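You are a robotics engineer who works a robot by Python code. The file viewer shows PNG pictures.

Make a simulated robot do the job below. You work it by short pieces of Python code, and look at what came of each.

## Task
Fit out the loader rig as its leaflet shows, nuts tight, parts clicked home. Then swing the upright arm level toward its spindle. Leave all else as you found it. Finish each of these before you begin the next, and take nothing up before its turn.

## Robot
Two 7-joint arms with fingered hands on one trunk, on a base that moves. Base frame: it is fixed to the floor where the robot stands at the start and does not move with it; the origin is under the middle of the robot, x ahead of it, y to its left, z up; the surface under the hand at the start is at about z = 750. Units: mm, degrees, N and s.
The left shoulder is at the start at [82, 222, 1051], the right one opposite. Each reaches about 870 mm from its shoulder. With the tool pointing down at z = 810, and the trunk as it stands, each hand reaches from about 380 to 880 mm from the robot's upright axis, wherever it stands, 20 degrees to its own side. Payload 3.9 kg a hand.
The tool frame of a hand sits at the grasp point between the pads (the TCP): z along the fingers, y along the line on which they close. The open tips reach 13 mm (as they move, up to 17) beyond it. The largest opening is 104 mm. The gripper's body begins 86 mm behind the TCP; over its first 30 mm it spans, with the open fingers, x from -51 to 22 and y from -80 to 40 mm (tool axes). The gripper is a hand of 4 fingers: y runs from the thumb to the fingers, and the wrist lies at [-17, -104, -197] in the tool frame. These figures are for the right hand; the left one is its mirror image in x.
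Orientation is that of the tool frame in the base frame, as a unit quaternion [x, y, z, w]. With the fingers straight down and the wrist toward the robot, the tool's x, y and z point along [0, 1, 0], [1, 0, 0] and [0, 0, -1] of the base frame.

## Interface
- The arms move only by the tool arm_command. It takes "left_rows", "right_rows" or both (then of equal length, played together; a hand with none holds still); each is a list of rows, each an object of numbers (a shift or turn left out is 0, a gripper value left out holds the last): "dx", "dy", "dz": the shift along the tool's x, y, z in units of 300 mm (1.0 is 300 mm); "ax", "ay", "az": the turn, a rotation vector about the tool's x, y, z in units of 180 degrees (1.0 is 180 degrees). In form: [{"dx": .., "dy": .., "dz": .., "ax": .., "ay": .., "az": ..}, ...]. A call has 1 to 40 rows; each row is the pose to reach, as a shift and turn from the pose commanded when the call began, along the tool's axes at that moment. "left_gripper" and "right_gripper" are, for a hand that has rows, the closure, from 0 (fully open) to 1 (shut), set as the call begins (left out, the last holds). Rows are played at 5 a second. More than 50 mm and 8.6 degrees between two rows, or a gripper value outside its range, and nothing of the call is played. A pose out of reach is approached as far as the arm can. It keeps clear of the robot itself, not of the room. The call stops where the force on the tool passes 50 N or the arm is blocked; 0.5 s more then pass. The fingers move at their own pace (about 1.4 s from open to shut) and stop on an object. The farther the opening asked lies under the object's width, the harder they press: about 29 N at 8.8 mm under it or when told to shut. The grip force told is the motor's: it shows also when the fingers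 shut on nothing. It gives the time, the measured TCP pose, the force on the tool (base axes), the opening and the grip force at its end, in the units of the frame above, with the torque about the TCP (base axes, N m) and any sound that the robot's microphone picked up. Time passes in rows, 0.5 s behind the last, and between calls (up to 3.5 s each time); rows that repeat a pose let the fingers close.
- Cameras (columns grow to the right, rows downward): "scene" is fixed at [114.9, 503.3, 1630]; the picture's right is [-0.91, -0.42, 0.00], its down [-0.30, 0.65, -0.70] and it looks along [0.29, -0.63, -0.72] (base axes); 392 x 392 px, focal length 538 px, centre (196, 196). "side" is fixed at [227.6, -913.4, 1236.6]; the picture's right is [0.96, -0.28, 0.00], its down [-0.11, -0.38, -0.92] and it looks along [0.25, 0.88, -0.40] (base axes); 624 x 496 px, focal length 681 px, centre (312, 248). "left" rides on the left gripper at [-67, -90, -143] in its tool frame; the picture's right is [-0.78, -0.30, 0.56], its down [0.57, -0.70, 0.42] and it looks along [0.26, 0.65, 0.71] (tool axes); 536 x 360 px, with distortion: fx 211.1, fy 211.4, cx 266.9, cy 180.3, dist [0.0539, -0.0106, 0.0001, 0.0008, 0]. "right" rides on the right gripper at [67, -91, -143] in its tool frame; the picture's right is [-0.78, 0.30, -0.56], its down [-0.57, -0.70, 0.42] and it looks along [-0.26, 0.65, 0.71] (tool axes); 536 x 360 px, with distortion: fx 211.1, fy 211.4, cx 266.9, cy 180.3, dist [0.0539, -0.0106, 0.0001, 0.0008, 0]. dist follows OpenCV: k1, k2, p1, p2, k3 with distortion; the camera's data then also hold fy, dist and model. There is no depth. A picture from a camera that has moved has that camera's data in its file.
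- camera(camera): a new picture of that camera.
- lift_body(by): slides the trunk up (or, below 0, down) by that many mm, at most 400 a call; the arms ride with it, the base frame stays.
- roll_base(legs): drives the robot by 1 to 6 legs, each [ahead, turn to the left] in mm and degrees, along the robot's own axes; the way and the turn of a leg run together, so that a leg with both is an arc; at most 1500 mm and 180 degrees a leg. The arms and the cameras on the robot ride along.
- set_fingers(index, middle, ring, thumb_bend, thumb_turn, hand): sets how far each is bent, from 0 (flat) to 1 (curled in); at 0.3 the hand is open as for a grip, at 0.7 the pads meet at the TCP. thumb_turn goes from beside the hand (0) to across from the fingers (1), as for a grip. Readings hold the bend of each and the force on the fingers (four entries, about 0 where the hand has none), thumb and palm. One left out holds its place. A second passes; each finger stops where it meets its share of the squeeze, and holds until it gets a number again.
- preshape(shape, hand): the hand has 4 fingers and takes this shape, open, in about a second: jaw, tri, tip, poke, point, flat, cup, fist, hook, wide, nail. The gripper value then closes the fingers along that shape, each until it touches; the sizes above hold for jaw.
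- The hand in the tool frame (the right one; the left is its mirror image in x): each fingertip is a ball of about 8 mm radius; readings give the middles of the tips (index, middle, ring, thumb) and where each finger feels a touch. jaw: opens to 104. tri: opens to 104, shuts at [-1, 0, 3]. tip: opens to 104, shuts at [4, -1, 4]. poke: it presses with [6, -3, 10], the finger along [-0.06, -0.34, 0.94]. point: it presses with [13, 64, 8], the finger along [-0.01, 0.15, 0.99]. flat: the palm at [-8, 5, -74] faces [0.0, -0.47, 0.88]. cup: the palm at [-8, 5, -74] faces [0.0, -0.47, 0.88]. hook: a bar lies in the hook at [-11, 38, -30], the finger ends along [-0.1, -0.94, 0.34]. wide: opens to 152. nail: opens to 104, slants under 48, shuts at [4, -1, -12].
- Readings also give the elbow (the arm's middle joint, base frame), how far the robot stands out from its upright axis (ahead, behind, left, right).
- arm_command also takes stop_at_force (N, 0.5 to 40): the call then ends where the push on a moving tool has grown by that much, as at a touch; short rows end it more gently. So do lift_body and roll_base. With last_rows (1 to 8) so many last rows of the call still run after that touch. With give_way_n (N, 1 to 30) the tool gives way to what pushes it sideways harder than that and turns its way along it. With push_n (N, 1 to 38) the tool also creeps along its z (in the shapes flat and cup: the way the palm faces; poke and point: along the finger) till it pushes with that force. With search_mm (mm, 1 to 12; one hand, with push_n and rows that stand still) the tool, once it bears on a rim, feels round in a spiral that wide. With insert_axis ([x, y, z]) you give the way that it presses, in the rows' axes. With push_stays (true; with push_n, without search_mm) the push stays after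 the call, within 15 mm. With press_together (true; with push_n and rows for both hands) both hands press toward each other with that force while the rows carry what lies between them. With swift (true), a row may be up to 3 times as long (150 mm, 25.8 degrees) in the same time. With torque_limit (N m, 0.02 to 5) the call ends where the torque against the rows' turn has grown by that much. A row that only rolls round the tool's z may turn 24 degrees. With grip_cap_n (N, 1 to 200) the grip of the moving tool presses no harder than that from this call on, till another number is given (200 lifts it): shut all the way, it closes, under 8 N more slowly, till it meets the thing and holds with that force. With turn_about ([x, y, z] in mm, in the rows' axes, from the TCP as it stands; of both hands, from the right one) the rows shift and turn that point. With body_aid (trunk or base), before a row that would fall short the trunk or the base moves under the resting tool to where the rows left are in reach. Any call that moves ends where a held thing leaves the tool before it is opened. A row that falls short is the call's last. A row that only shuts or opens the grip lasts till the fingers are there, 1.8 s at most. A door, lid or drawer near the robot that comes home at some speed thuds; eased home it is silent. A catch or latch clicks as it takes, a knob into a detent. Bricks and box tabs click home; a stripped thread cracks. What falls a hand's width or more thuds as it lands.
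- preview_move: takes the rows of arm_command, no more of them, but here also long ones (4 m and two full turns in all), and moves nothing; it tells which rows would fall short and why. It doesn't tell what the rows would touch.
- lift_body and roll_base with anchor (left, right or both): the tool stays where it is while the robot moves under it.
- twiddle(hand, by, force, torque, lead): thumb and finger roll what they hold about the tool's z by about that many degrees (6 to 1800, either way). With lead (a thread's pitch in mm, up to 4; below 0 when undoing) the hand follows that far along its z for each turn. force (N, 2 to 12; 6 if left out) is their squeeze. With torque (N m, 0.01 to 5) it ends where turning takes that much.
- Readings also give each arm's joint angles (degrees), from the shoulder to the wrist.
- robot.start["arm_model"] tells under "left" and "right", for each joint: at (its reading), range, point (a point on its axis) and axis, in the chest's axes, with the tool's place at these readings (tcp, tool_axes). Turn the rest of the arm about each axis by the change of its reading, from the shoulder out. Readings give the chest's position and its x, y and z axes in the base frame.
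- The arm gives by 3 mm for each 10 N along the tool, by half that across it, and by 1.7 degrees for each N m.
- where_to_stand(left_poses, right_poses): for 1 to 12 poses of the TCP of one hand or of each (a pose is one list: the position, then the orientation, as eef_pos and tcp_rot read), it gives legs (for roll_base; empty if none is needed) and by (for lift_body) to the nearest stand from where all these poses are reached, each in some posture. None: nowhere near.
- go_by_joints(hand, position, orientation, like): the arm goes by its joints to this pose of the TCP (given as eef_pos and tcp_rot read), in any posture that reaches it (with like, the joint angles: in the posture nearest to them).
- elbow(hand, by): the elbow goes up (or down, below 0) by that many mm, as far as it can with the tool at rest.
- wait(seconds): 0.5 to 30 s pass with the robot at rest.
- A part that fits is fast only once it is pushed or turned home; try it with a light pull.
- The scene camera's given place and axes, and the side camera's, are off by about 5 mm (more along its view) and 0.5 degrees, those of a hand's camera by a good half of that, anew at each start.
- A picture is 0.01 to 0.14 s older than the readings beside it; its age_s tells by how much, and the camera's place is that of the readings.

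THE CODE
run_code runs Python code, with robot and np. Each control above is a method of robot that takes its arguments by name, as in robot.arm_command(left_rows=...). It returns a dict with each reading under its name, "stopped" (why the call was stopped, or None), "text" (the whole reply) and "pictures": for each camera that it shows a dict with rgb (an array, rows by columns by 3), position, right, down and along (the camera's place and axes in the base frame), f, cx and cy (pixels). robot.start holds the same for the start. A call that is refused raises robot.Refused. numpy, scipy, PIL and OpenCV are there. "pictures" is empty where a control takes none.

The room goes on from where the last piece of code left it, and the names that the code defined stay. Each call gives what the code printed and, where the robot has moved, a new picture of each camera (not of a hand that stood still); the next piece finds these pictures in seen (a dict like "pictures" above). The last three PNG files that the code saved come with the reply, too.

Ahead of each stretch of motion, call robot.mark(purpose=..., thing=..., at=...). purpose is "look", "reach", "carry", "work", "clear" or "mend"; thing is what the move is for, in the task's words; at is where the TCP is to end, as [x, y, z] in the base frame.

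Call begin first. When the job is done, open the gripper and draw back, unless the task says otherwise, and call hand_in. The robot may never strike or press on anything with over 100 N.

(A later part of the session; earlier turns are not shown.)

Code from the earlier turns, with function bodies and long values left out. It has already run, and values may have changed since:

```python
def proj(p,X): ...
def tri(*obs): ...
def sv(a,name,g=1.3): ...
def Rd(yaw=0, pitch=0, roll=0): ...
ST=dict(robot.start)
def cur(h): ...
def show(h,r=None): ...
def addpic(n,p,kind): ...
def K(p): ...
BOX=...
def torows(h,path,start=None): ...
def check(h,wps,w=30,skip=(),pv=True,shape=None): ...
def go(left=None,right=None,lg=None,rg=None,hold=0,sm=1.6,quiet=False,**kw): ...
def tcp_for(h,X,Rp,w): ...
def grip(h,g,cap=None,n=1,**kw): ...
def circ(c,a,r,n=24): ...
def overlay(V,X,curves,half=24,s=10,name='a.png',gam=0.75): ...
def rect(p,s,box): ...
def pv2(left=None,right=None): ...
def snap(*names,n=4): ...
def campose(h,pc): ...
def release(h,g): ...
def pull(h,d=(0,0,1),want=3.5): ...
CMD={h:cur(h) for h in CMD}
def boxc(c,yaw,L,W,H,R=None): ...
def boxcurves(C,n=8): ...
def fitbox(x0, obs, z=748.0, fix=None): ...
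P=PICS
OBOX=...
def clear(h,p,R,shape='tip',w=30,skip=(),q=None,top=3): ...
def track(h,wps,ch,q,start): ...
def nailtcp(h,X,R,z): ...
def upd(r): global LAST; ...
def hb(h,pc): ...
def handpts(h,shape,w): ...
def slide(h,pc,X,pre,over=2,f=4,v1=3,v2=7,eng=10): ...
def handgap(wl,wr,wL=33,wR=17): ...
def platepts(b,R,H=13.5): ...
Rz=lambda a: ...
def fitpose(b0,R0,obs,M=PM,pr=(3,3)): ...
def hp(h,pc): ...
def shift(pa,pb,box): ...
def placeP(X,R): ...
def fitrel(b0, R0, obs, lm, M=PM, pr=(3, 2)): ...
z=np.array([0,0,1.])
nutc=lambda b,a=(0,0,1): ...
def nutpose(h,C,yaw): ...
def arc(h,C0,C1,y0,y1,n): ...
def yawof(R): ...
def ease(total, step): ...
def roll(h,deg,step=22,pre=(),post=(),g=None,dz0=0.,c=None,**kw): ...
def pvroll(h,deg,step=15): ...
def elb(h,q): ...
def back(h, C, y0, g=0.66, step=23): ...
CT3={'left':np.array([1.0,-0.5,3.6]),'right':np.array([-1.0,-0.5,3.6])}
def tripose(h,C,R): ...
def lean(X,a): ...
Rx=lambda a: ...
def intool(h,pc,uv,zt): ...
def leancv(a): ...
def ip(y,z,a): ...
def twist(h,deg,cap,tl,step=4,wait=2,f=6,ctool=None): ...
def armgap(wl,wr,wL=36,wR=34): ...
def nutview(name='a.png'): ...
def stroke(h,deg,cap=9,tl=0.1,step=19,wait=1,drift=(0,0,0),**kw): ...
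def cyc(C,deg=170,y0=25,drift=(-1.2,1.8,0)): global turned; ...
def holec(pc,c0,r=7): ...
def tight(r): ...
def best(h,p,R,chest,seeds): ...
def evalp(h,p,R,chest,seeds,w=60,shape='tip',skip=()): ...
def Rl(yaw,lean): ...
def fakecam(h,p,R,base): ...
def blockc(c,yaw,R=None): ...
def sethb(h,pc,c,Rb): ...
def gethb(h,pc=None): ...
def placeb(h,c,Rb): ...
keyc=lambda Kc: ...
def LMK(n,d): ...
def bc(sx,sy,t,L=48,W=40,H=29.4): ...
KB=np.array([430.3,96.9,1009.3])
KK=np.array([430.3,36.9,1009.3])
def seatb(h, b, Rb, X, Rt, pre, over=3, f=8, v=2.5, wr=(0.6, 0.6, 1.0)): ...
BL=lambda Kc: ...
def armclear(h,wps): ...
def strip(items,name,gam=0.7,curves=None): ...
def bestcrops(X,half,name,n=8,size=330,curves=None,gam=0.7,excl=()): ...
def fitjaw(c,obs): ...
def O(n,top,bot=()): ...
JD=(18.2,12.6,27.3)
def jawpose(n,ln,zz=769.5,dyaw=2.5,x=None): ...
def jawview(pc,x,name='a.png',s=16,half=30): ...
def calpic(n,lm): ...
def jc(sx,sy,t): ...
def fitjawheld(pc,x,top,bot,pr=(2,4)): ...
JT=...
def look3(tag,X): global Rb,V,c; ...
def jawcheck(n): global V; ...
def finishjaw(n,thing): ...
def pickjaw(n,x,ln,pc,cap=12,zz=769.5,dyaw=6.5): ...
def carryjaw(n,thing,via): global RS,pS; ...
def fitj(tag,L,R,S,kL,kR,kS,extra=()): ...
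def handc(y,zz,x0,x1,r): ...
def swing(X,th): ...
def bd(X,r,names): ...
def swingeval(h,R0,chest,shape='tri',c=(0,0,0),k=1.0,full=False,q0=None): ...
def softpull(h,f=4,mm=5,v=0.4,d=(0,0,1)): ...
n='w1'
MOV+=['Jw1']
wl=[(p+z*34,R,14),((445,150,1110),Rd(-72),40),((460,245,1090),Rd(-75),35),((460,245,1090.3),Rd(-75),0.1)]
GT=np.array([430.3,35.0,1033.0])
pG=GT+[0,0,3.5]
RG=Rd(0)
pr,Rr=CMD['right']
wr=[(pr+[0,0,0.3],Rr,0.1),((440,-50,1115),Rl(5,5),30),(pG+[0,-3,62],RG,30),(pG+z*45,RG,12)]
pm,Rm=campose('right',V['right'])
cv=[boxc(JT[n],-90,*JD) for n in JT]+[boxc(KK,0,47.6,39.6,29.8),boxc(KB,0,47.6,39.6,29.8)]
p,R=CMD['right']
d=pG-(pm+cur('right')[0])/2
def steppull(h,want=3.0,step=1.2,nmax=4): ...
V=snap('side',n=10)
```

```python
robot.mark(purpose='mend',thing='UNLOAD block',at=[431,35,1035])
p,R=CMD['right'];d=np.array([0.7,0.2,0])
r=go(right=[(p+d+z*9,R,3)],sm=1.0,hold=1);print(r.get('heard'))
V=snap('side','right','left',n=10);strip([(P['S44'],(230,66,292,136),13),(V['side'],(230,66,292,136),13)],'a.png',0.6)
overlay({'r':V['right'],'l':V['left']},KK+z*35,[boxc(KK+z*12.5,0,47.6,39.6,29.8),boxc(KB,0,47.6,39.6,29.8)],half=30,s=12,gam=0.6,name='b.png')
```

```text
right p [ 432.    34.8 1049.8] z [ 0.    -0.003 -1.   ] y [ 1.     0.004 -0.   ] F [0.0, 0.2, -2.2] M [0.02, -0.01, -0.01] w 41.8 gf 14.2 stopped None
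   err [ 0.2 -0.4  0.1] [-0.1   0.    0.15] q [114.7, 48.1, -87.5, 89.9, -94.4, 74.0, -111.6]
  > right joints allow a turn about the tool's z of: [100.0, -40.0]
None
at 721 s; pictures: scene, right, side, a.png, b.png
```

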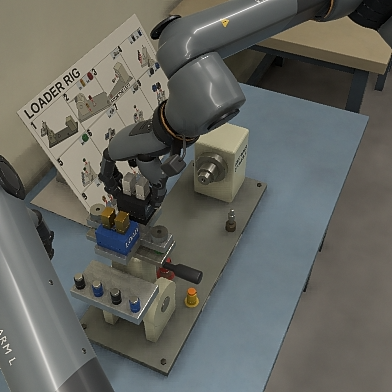

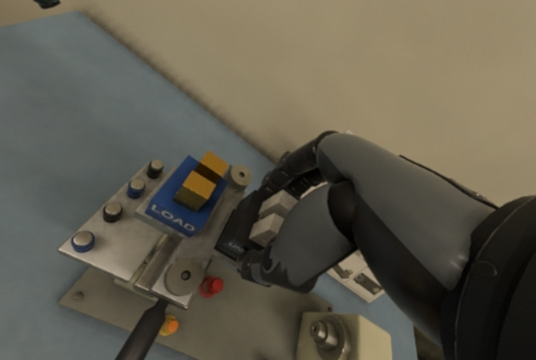

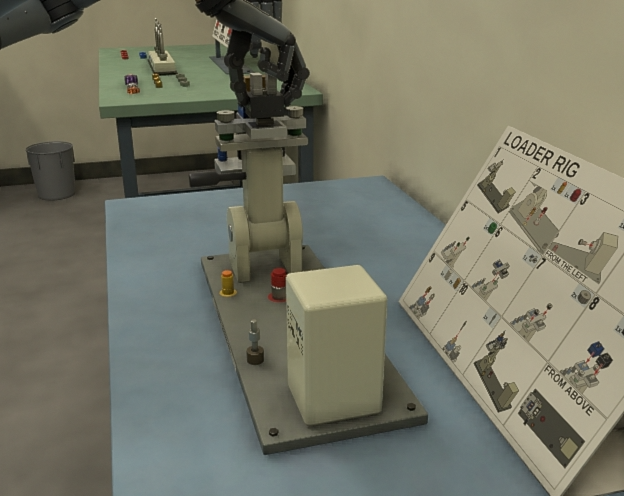

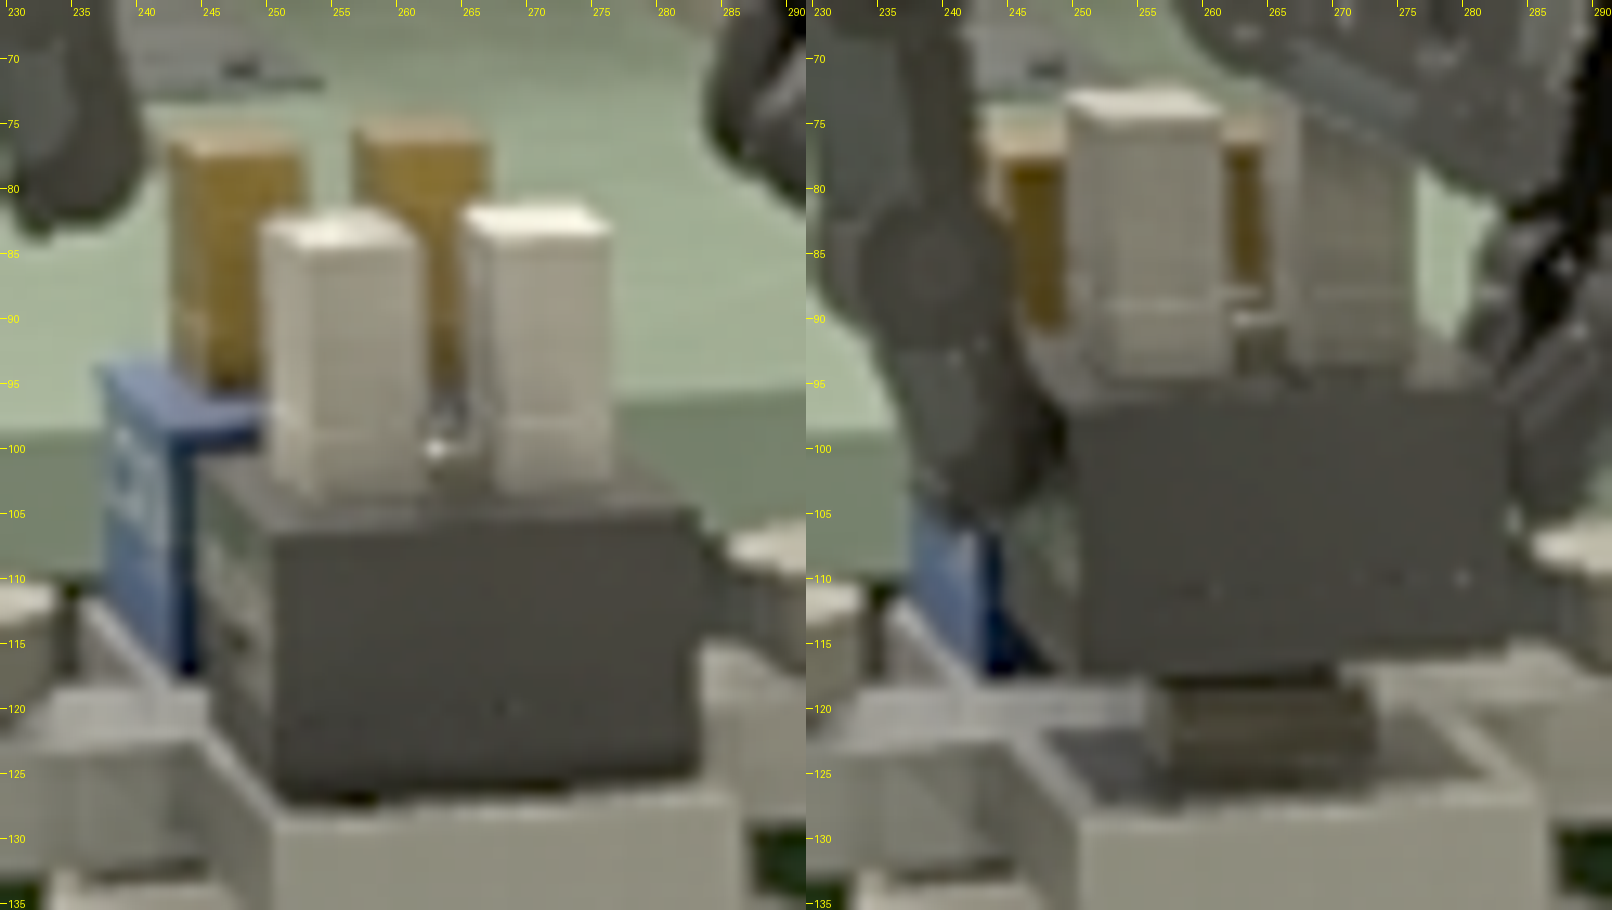

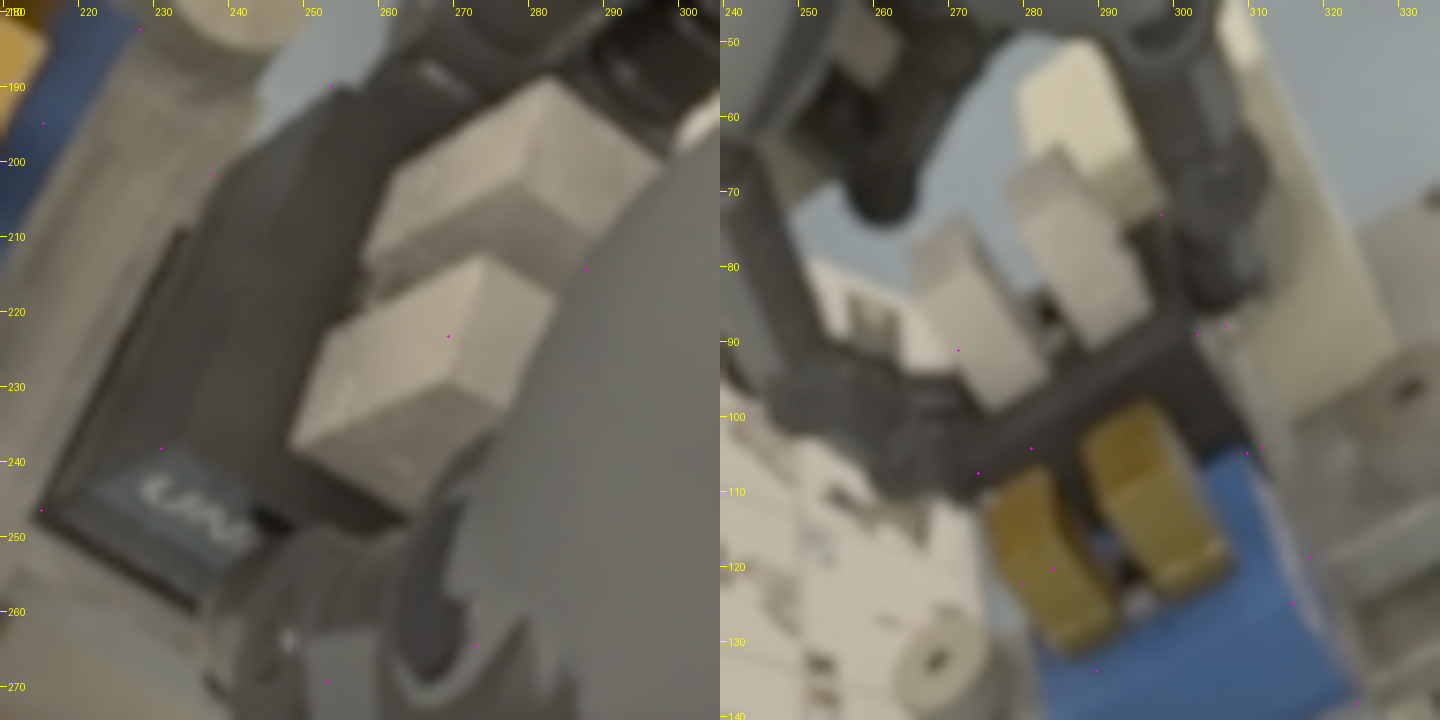

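```python
robot.mark(purpose='mend',thing='UNLOAD block',at=[432,35,1035])
p,R=CMD['right']
r=go(right=[(p-z*5,R,2.5),(p-z*20,R,2.0)],sm=1.0,stop_at_force=11,grip_cap_n=18,rg=1.0);print(r.get('heard'),ST['right_touch'])
V=snap('side',n=10);strip([(P['S44'],(230,66,292,136),13),(V['side'],(230,66,292,136),13)],'a.png',0.6)
```

```text
right p [ 431.1   34.7 1038.3] z [ 0.007  0.001 -1.   ] y [ 1.    -0.     0.007] F [0.5, -0.4, 1.5] M [-0.02, -0.01, 0.0] w 35.2 gf 18.1 stopped stopped in row 11 (right hand): the force on the tool changed by as much as was asked; the commanded pose now lies on the row's line, as far along as the tool got
   err [-0.8 -0.3  8.5] [ 0.19 -0.41 -0.16] q [114.7, 47.9, -89.1, 91.1, -95.3, 72.2, -109.7]
  > right joints allow a turn about the tool's z of: [100.0, -40.0]
  > heard: snap
  > stopped in row 11 (right hand): the force on the tool changed by as much as was asked; the commanded pose now lies on the row's line, as far along as the tool got
snap [[9.2, 22.0, 3.7], [-10.5, 23.6, 4.1], None, [0.2, -25.0, 2.8]]
at 724 s; pictures: scene, right, side, a.png
```

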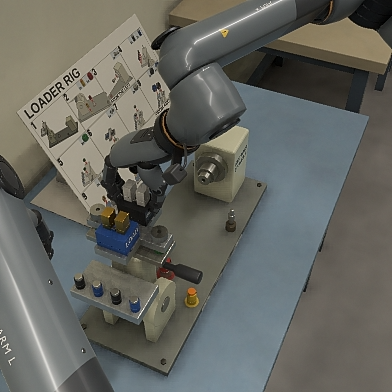

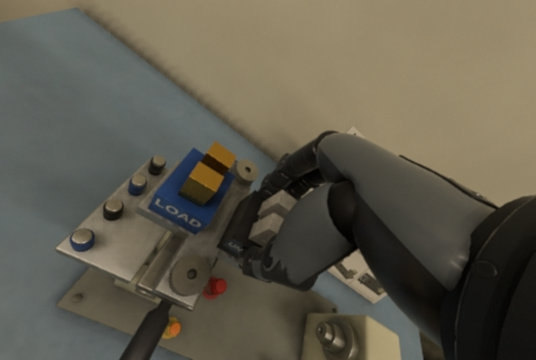

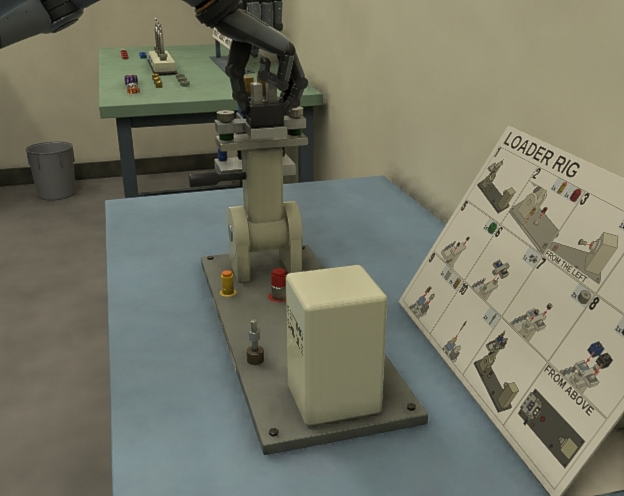

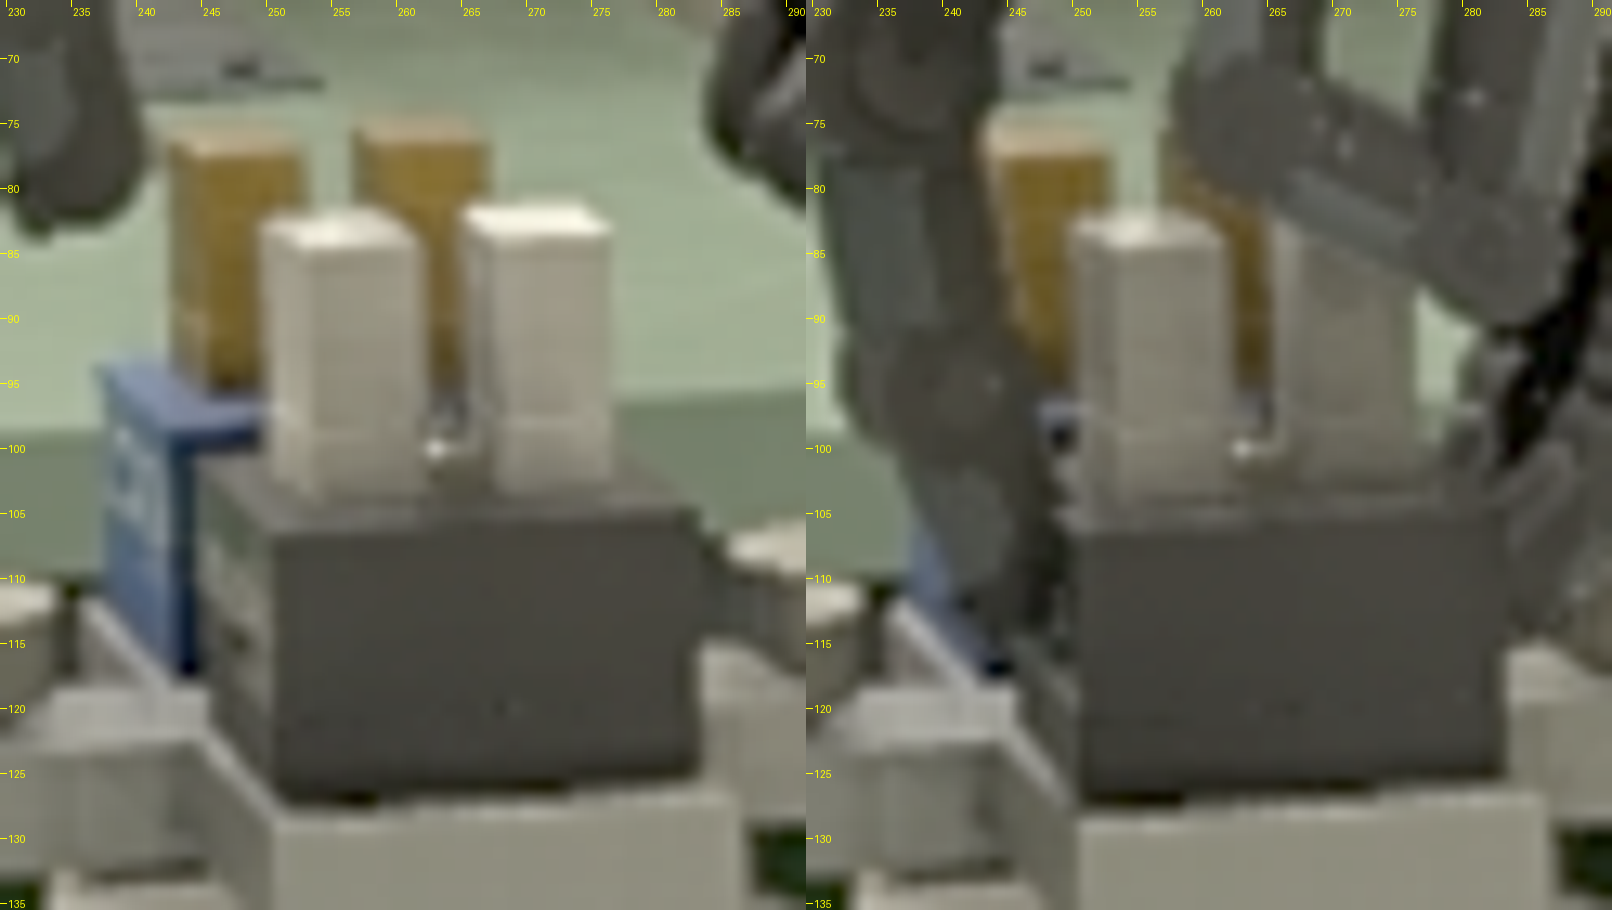

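```python
robot.mark(purpose='work',thing='UNLOAD block',at=[431,35,1040])
p,R=CMD['right']
f=steppull('right',2.8,1.1,4)
V=snap('side',n=10);strip([(P['S44'],(230,66,292,136),13),(V['side'],(230,66,292,136),13)],'a.png',0.6)
```

```text
0 mean F [0.12, 0.14, 1.1] moved [0.  0.1 0.1] None
1 mean F [0.62, 0.21, -1.0] moved [0.  0.  0.4] None
2 mean F [0.58, 0.78, -4.38] moved [0.  0.  0.5] None
at 726 s; pictures: scene, side, a.png
```

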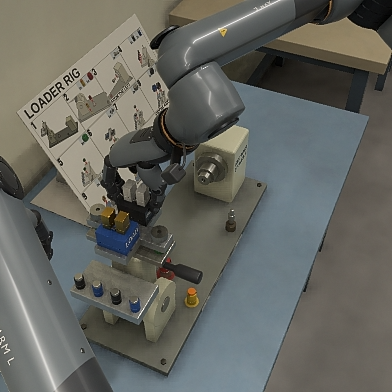

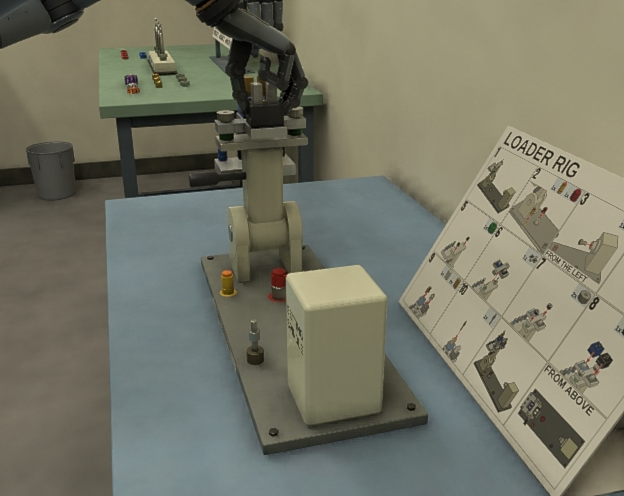

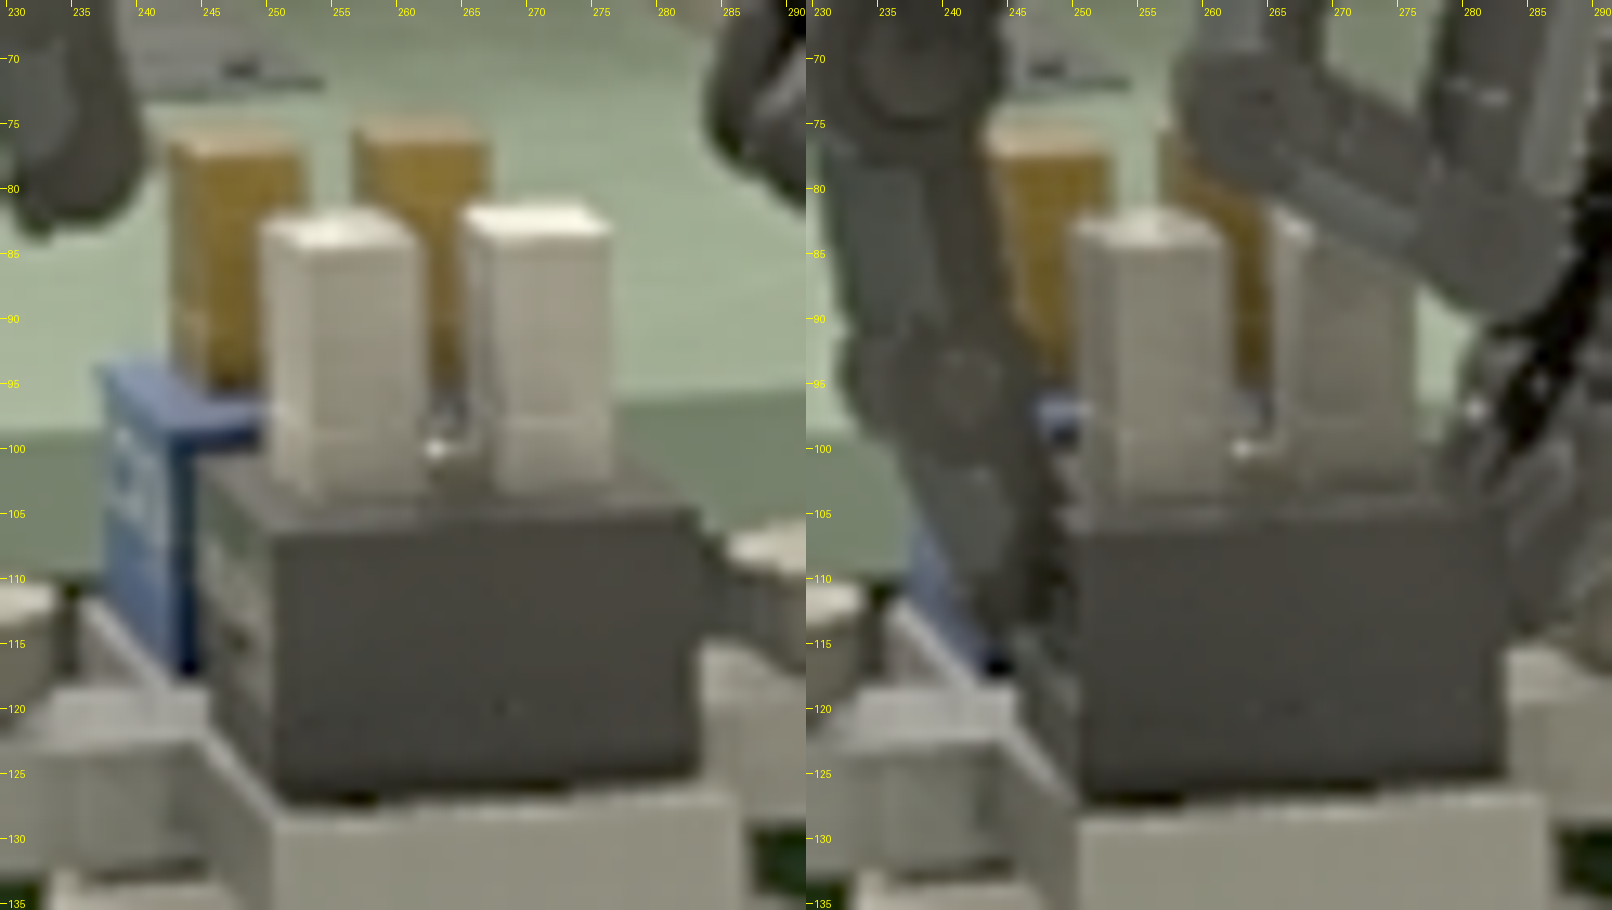

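```python
robot.mark(purpose='clear',thing='UNLOAD block',at=[431,35,1085])
release('right',0.40)
bestcrops(np.array([360.2,-193,797.]),32,'a.png',size=420,gam=0.6)
sv(rect(P['R7'],12,(125,203,212,296)),'b.png')
sv(rect(P['L27'],8,(0,203,212,296)),'c.png',1.4)
```

```text
right p [ 432.1   34.2 1038.9] z [-0.001 -0.001 -1.   ] y [ 1.    -0.    -0.001] F [-0.2, 0.9, 0.7] M [0.02, 0.01, 0.01] w 63.7 gf 0.0 stopped None
   tips [[9.6, 39.5, 3.3], [-10.8, 39.3, 4.7], [-29.8, -7.3, -55.2], [-0.1, -39.8, 2.8]] ff [0.0, 0.1, 0.0, 0.0, 0.1, 0.0]
  > right joints allow a turn about the tool's z of: [100.0, -40.0]
[('L9', np.float64(0.99)), ('R5', np.float64(0.81)), ('S9', np.float64(0.8)), ('S8', np.float64(0.8)), ('S7', np.float64(0.8)), ('S6', np.float64(0.8)), ('S5', np.float64(0.8)), ('S44', np.float64(0.8))]
at 728 s; pictures: scene, right, side, a.png, b.png, c.png
```

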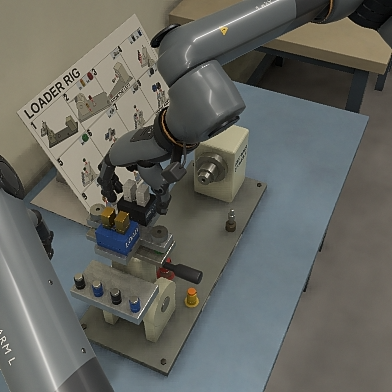

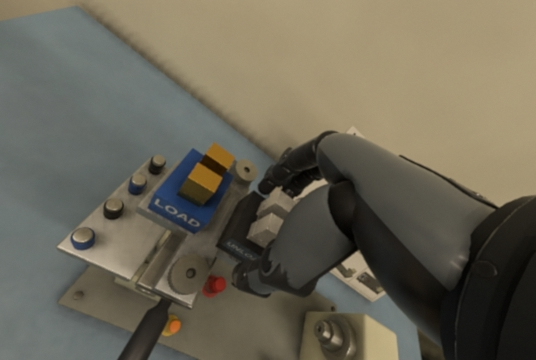

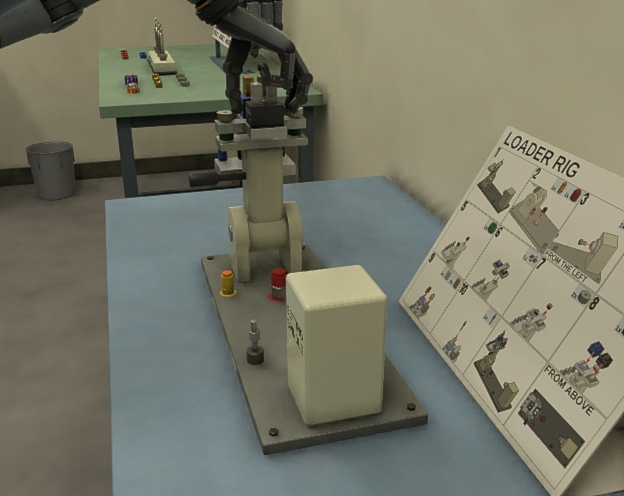

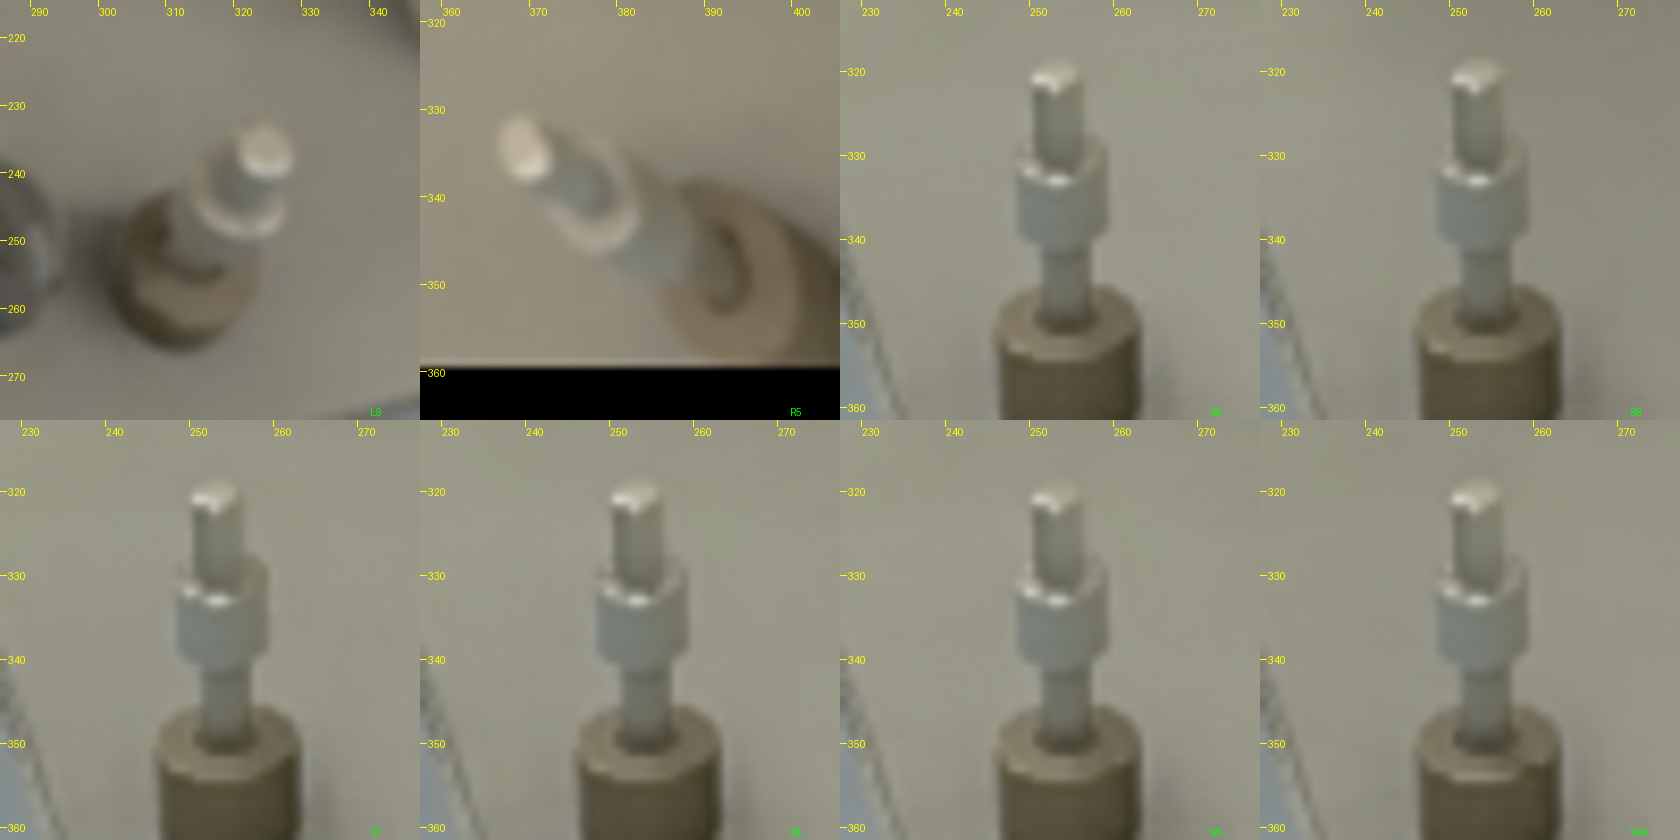

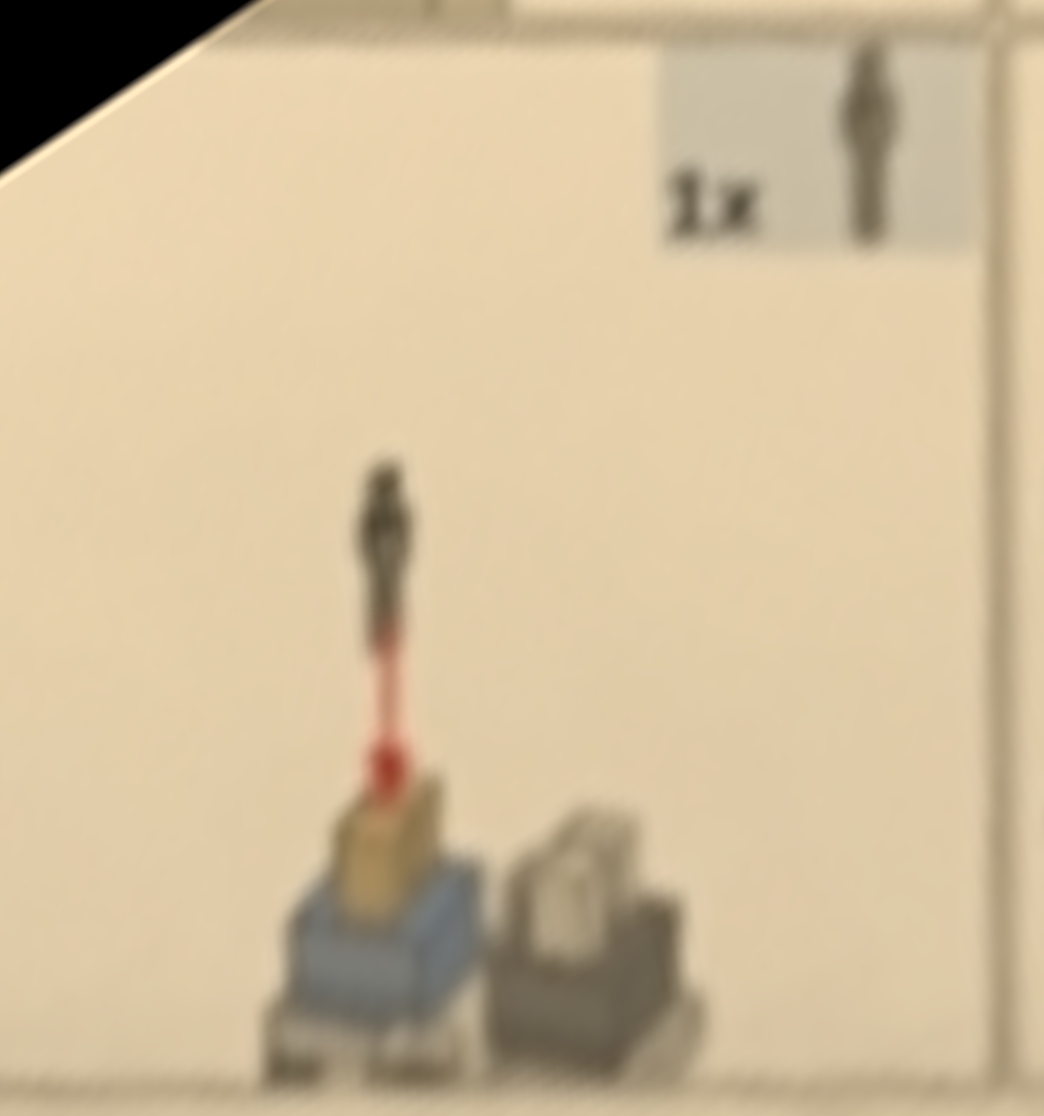

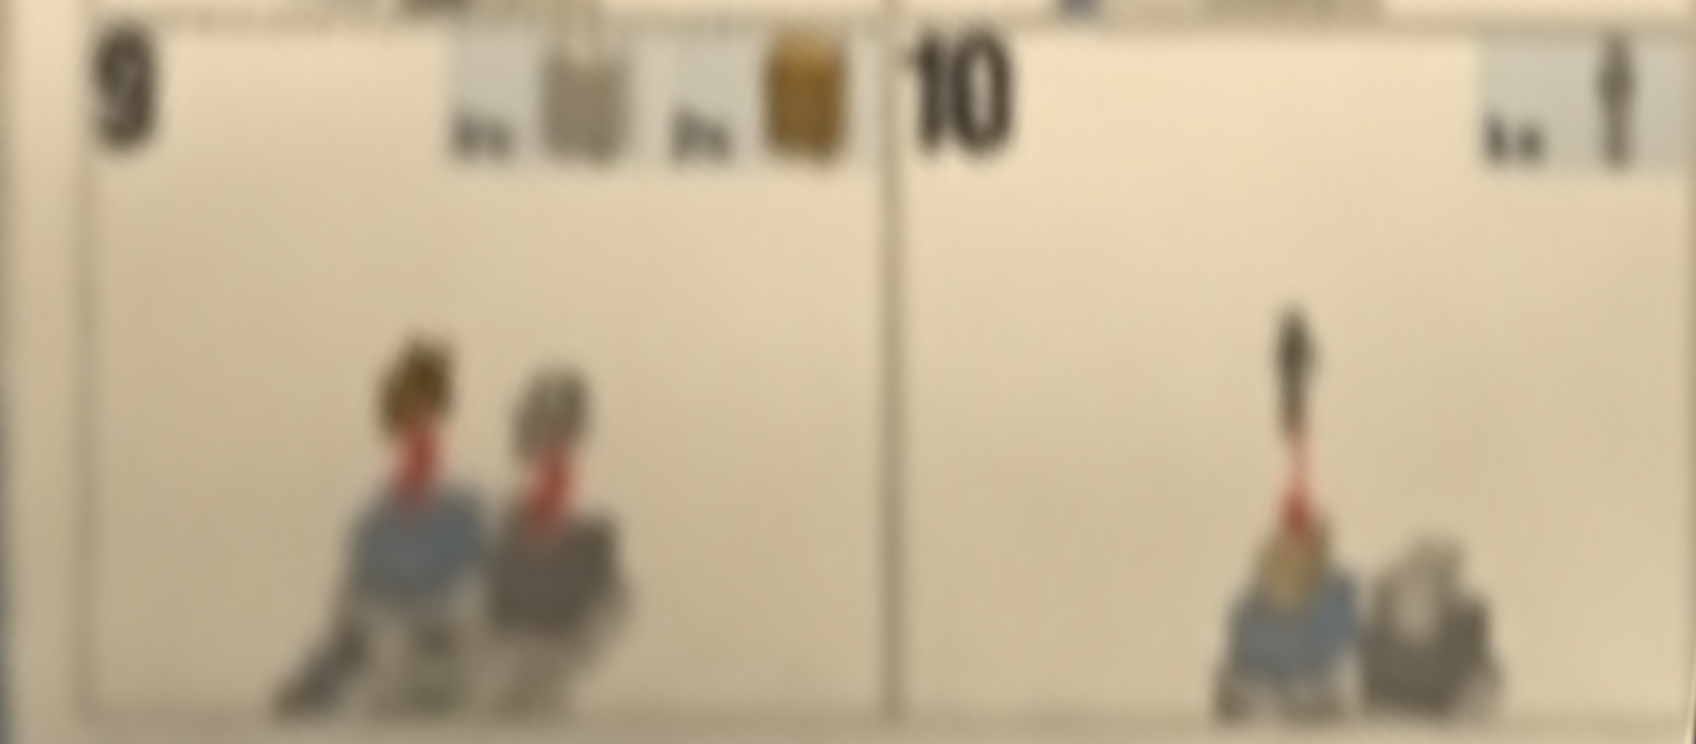

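```python
print(tri((K(P['L9']),324.7,236.8),(K(P['R5']),369.5,334.5),(K(P['S44']),253.2,320.5)))
kS_=K(P['S44'])
for zz in(821,808,796.5,781,762.5):print(zz,proj(kS_,np.array([360.2,-193,zz])).round(1),proj(kS_,np.array([360.2-1.2,-193-6.9,zz])).round(1))
SH=np.array([360.2,-193,816.])
ch=np.array(ST['chest position']);srr=[ST['right_joint angles']]
for yw in(-20,-35,-50):
    p_,R_=tcp_for('right',SH,Rd(yw),8);print(yw,round(yawof(R_)),evalp('right',p_,R_,ch,srr),clear('right',p_,R_,'tip',24,('shaft','holder'),None,3))
for yw in(10,-10,-30):
    p_,R_=tcp_for('right',(430.2,96.8,1090),Rd(yw),8);print(yw,evalp('right',p_,R_,ch,srr),clear('right',p_,R_,'tip',24,(),None,3))
```

```text
(array([ 360.2, -193.2,  820.9]), [0.1, 0.1, 0.1])
821 [253.2 320.2] [253.4 323.1]
808 [253.5 329.4] [253.7 332.3]
796.5 [253.9 337.4] [254.  340.3]
781 [254.3 348. ] [254.4 351. ]
762.5 [254.7 360.5] [254.9 363.6]
-20 -37 (21, 148, 'wing', [93, 71, -102, 123, -127, 79, -63]) [(11.8, 'nose', [13, 37, -42]), (13.4, 'collet', [13, 37, -42]), (18.1, 'head', [-38, 31, -38])]
-35 -52 (27, 116, 'wing', [99, 63, -108, 117, -118, 84, -49]) [(12.2, 'nose', [13, 37, -42]), (18.1, 'flange', [13, 37, -42]), (18.3, 'collet', [13, 37, -42])]
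-50 -67 (28, 90, 'wing', [102, 57, -112, 110, -108, 87, -39]) [(15.4, 'flange', [13, 37, -42]), (18.1, 'nose', [13, 37, -42]), (24.1, 'head', [13, 37, -42])]
10 (37, 196, 'Jb2', [123, 37, -89, 80, -92, 78, -104]) [(13.4, 'Jb2', [0, -20, 2]), (15.5, 'Jb1', [7, 20, 4]), (34.8, 'LOADk', [0, -20, 2])]
-10 (27, 196, 'Jb2', [129, 29, -96, 71, -86, 88, -89]) [(13.3, 'Jb2', [0, -20, 2]), (15.4, 'Jb1', [7, 20, 4]), (34.7, 'LOADk', [0, -20, 2])]
-30 (18, 196, 'Jb2', [132, 19, -104, 59, -78, 97, -78]) [(13.4, 'Jb2', [0, -20, 2]), (15.5, 'Jb1', [7, 20, 4]), (34.6, 'LOADk', [0, -20, 2])]
at 728 s; pictures: none, as the robot has not moved
```

```python
p,R=CMD['right']
wr=[(p+z*50,R,16),((395,-90,1090),Rd(-20),35)]
check('right',wr,w=63,pv=False,skip=('UNon',));assert pv2(right=wr)
robot.mark(purpose='clear',thing='UNLOAD block',at=[395,-90,1090])
r=go(right=wr,quiet=True)
r=upd(robot.preshape(shape='tip',hand='right'));show('right')
SH=np.array([360.2,-193.2,816.]);pH,RH=tcp_for('right',SH,Rd(-40),8)
wr=[((358,-175,980),RH,40),(pH+[-2,3,70],RH,35),(pH+z*32,RH,15)]
pW,RW=tcp_for('left',JT['w2']+z*22,Rl(-82,0),18)
wl=[((452,120,1112),RW,35),(pW+z*36,RW,30),(pW+z*18,RW,10)]
print(armgap(wl,wr,36,24));check('left',wl+[(pW,RW,6)],w=34,pv=False,skip=('Jw2',));check('right',wr+[(pH,RH,6)],w=24,pv=False,skip=('shaft','holder'));pv2(wl,wr)
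```

```text
right 9 rows; q end [ 121.   68.  -91.  104.  -92.   85. -100.] err 0.0 min margin 30 [(10.3, 'Jw1', 0, [0, -40, 2]), (12.1, 'studF', 0, [7, 40, 4]), (13.4, 'UNk', 0, [0, -40, 2]), (15.1, 'Jw2', 1, [7, 40, 4])]
every row is in reach
  > right joints allow a turn about the tool's z of: [120.0, -60.0]
right p [ 395.2  -87.7 1089.5] z [ 0.003  0.007 -1.   ] y [ 0.94  -0.341  0.   ] F [1.1, 0.0, -0.3] M [-0.04, -0.04, 0.01] w 98.3 gf 0.0 stopped None
[215. 196. 173. 153. 139. 129. 123. 117. 115. 116. 119. 119.]
left 13 rows; q end [ 80.  59. -51. 102. 105. -69.  -7.] err 0.0 min margin 29 [(8.5, 'Jw1', 10, [0, -25, 2]), (11.7, 'UNk', 12, [0, -25, 2]), (13.1, 'UNon', 12, [0, -25, 2]), (17.0, 'Jb1', 10, [0, -25, 2])]
right 17 rows; q end [ 101.   61. -110.  115. -114.   85.  -45.] err 0.0 min margin 21 [(13.7, 'nose', 13, [13, 37, -42]), (16.4, 'flange', 11, [13, 37, -42]), (20.3, 'collet', 13, [13, 37, -42]), (27.6, 'head', 9, [-12, 31, -38])]
every row is in reach
at 731 s; pictures: scene, right, side
```

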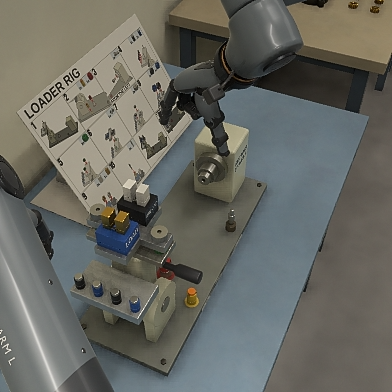

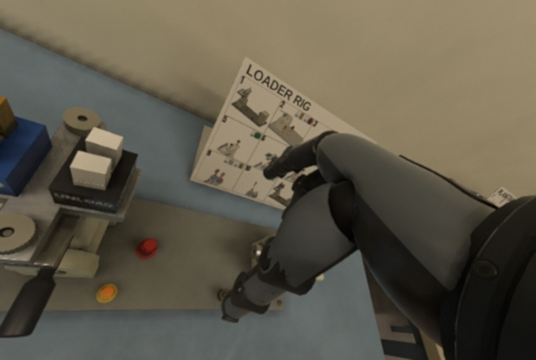

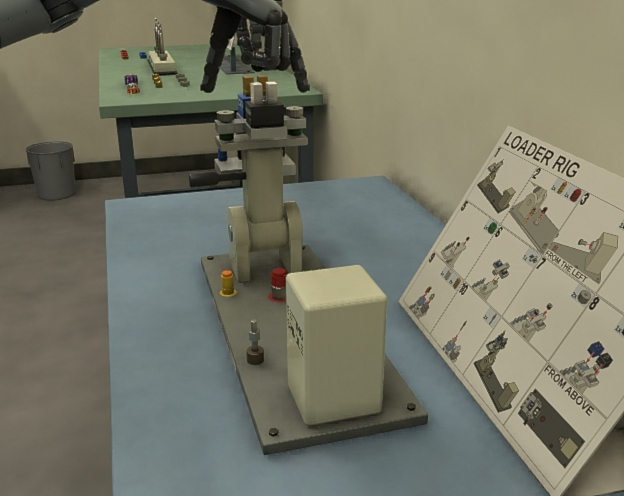

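```python
robot.mark(purpose='reach',thing='white jaw',at=[float(v) for v in pW])
r=go(left=wl,right=wr,rg=0.77,lg=0.68)
V=snap('side','left','right',n=8)
for k_,n_ in(('left','L'),('right','R'),('side','S')):addpic(n_+'45',V[k_],k_)
pm,Rm=campose('left',V['left']);print(pm.round(1),pW.round(1))
cv=[boxc(JT[n],-90,*JD) for n in JT]
overlay({'l':V['left'],'s':V['side']},JT['w2']+[-8,0,18],cv,half=24,s=14,gam=0.6)
def shaftc(B,a=(0,0,1),L=56.):
    B=np.array(B,float);a=np.array(a,float);return [circ(B+a*h_,a,r_,12) for h_,r_ in((0,4),(L-24.5,7),(L-13,7),(L,4))]
overlay({'r':V['right'],'s':V['side']},np.array([360.2,-193.2,805]),shaftc((360.2,-193.2,765)),half=22,s=14,gam=0.6,name='b.png')
```

```text
left p [ 445.9   36.8 1081.4] z [ 0.003 -0.04  -0.999] y [ 0.352 -0.935  0.039] F [0.3, 0.0, -0.9] M [0.03, 0.02, 0.02] w 36.2 gf 0.0 stopped None
   err [ 0.6 -0.7 -1.5] [0.15 0.16 0.  ] q [81.1, 57.9, -48.6, 100.8, 104.6, -72.3, -7.0]
right p [ 356.7 -196.5  852.6] z [ 0.044 -0.035 -0.998] y [ 0.549 -0.834  0.053] F [0.7, 0.4, 0.4] M [0.06, -0.02, -0.01] w 23.3 gf 0.1 stopped None
   err [-0.7 -0.5  1. ] [ 0.21  0.11 -0.03] q [103.3, 64.0, -107.6, 116.5, -111.6, 87.2, -48.4]
  > left joints allow a turn about the tool's z of: [80.0, -190.0]
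  > right joints allow a turn about the tool's z of: [250.0, -80.0]
[ 445.5   38.9 1081.4] [ 445.3   37.5 1064.9]
at 734 s; pictures: scene, right, left, side, a.png, b.png
```

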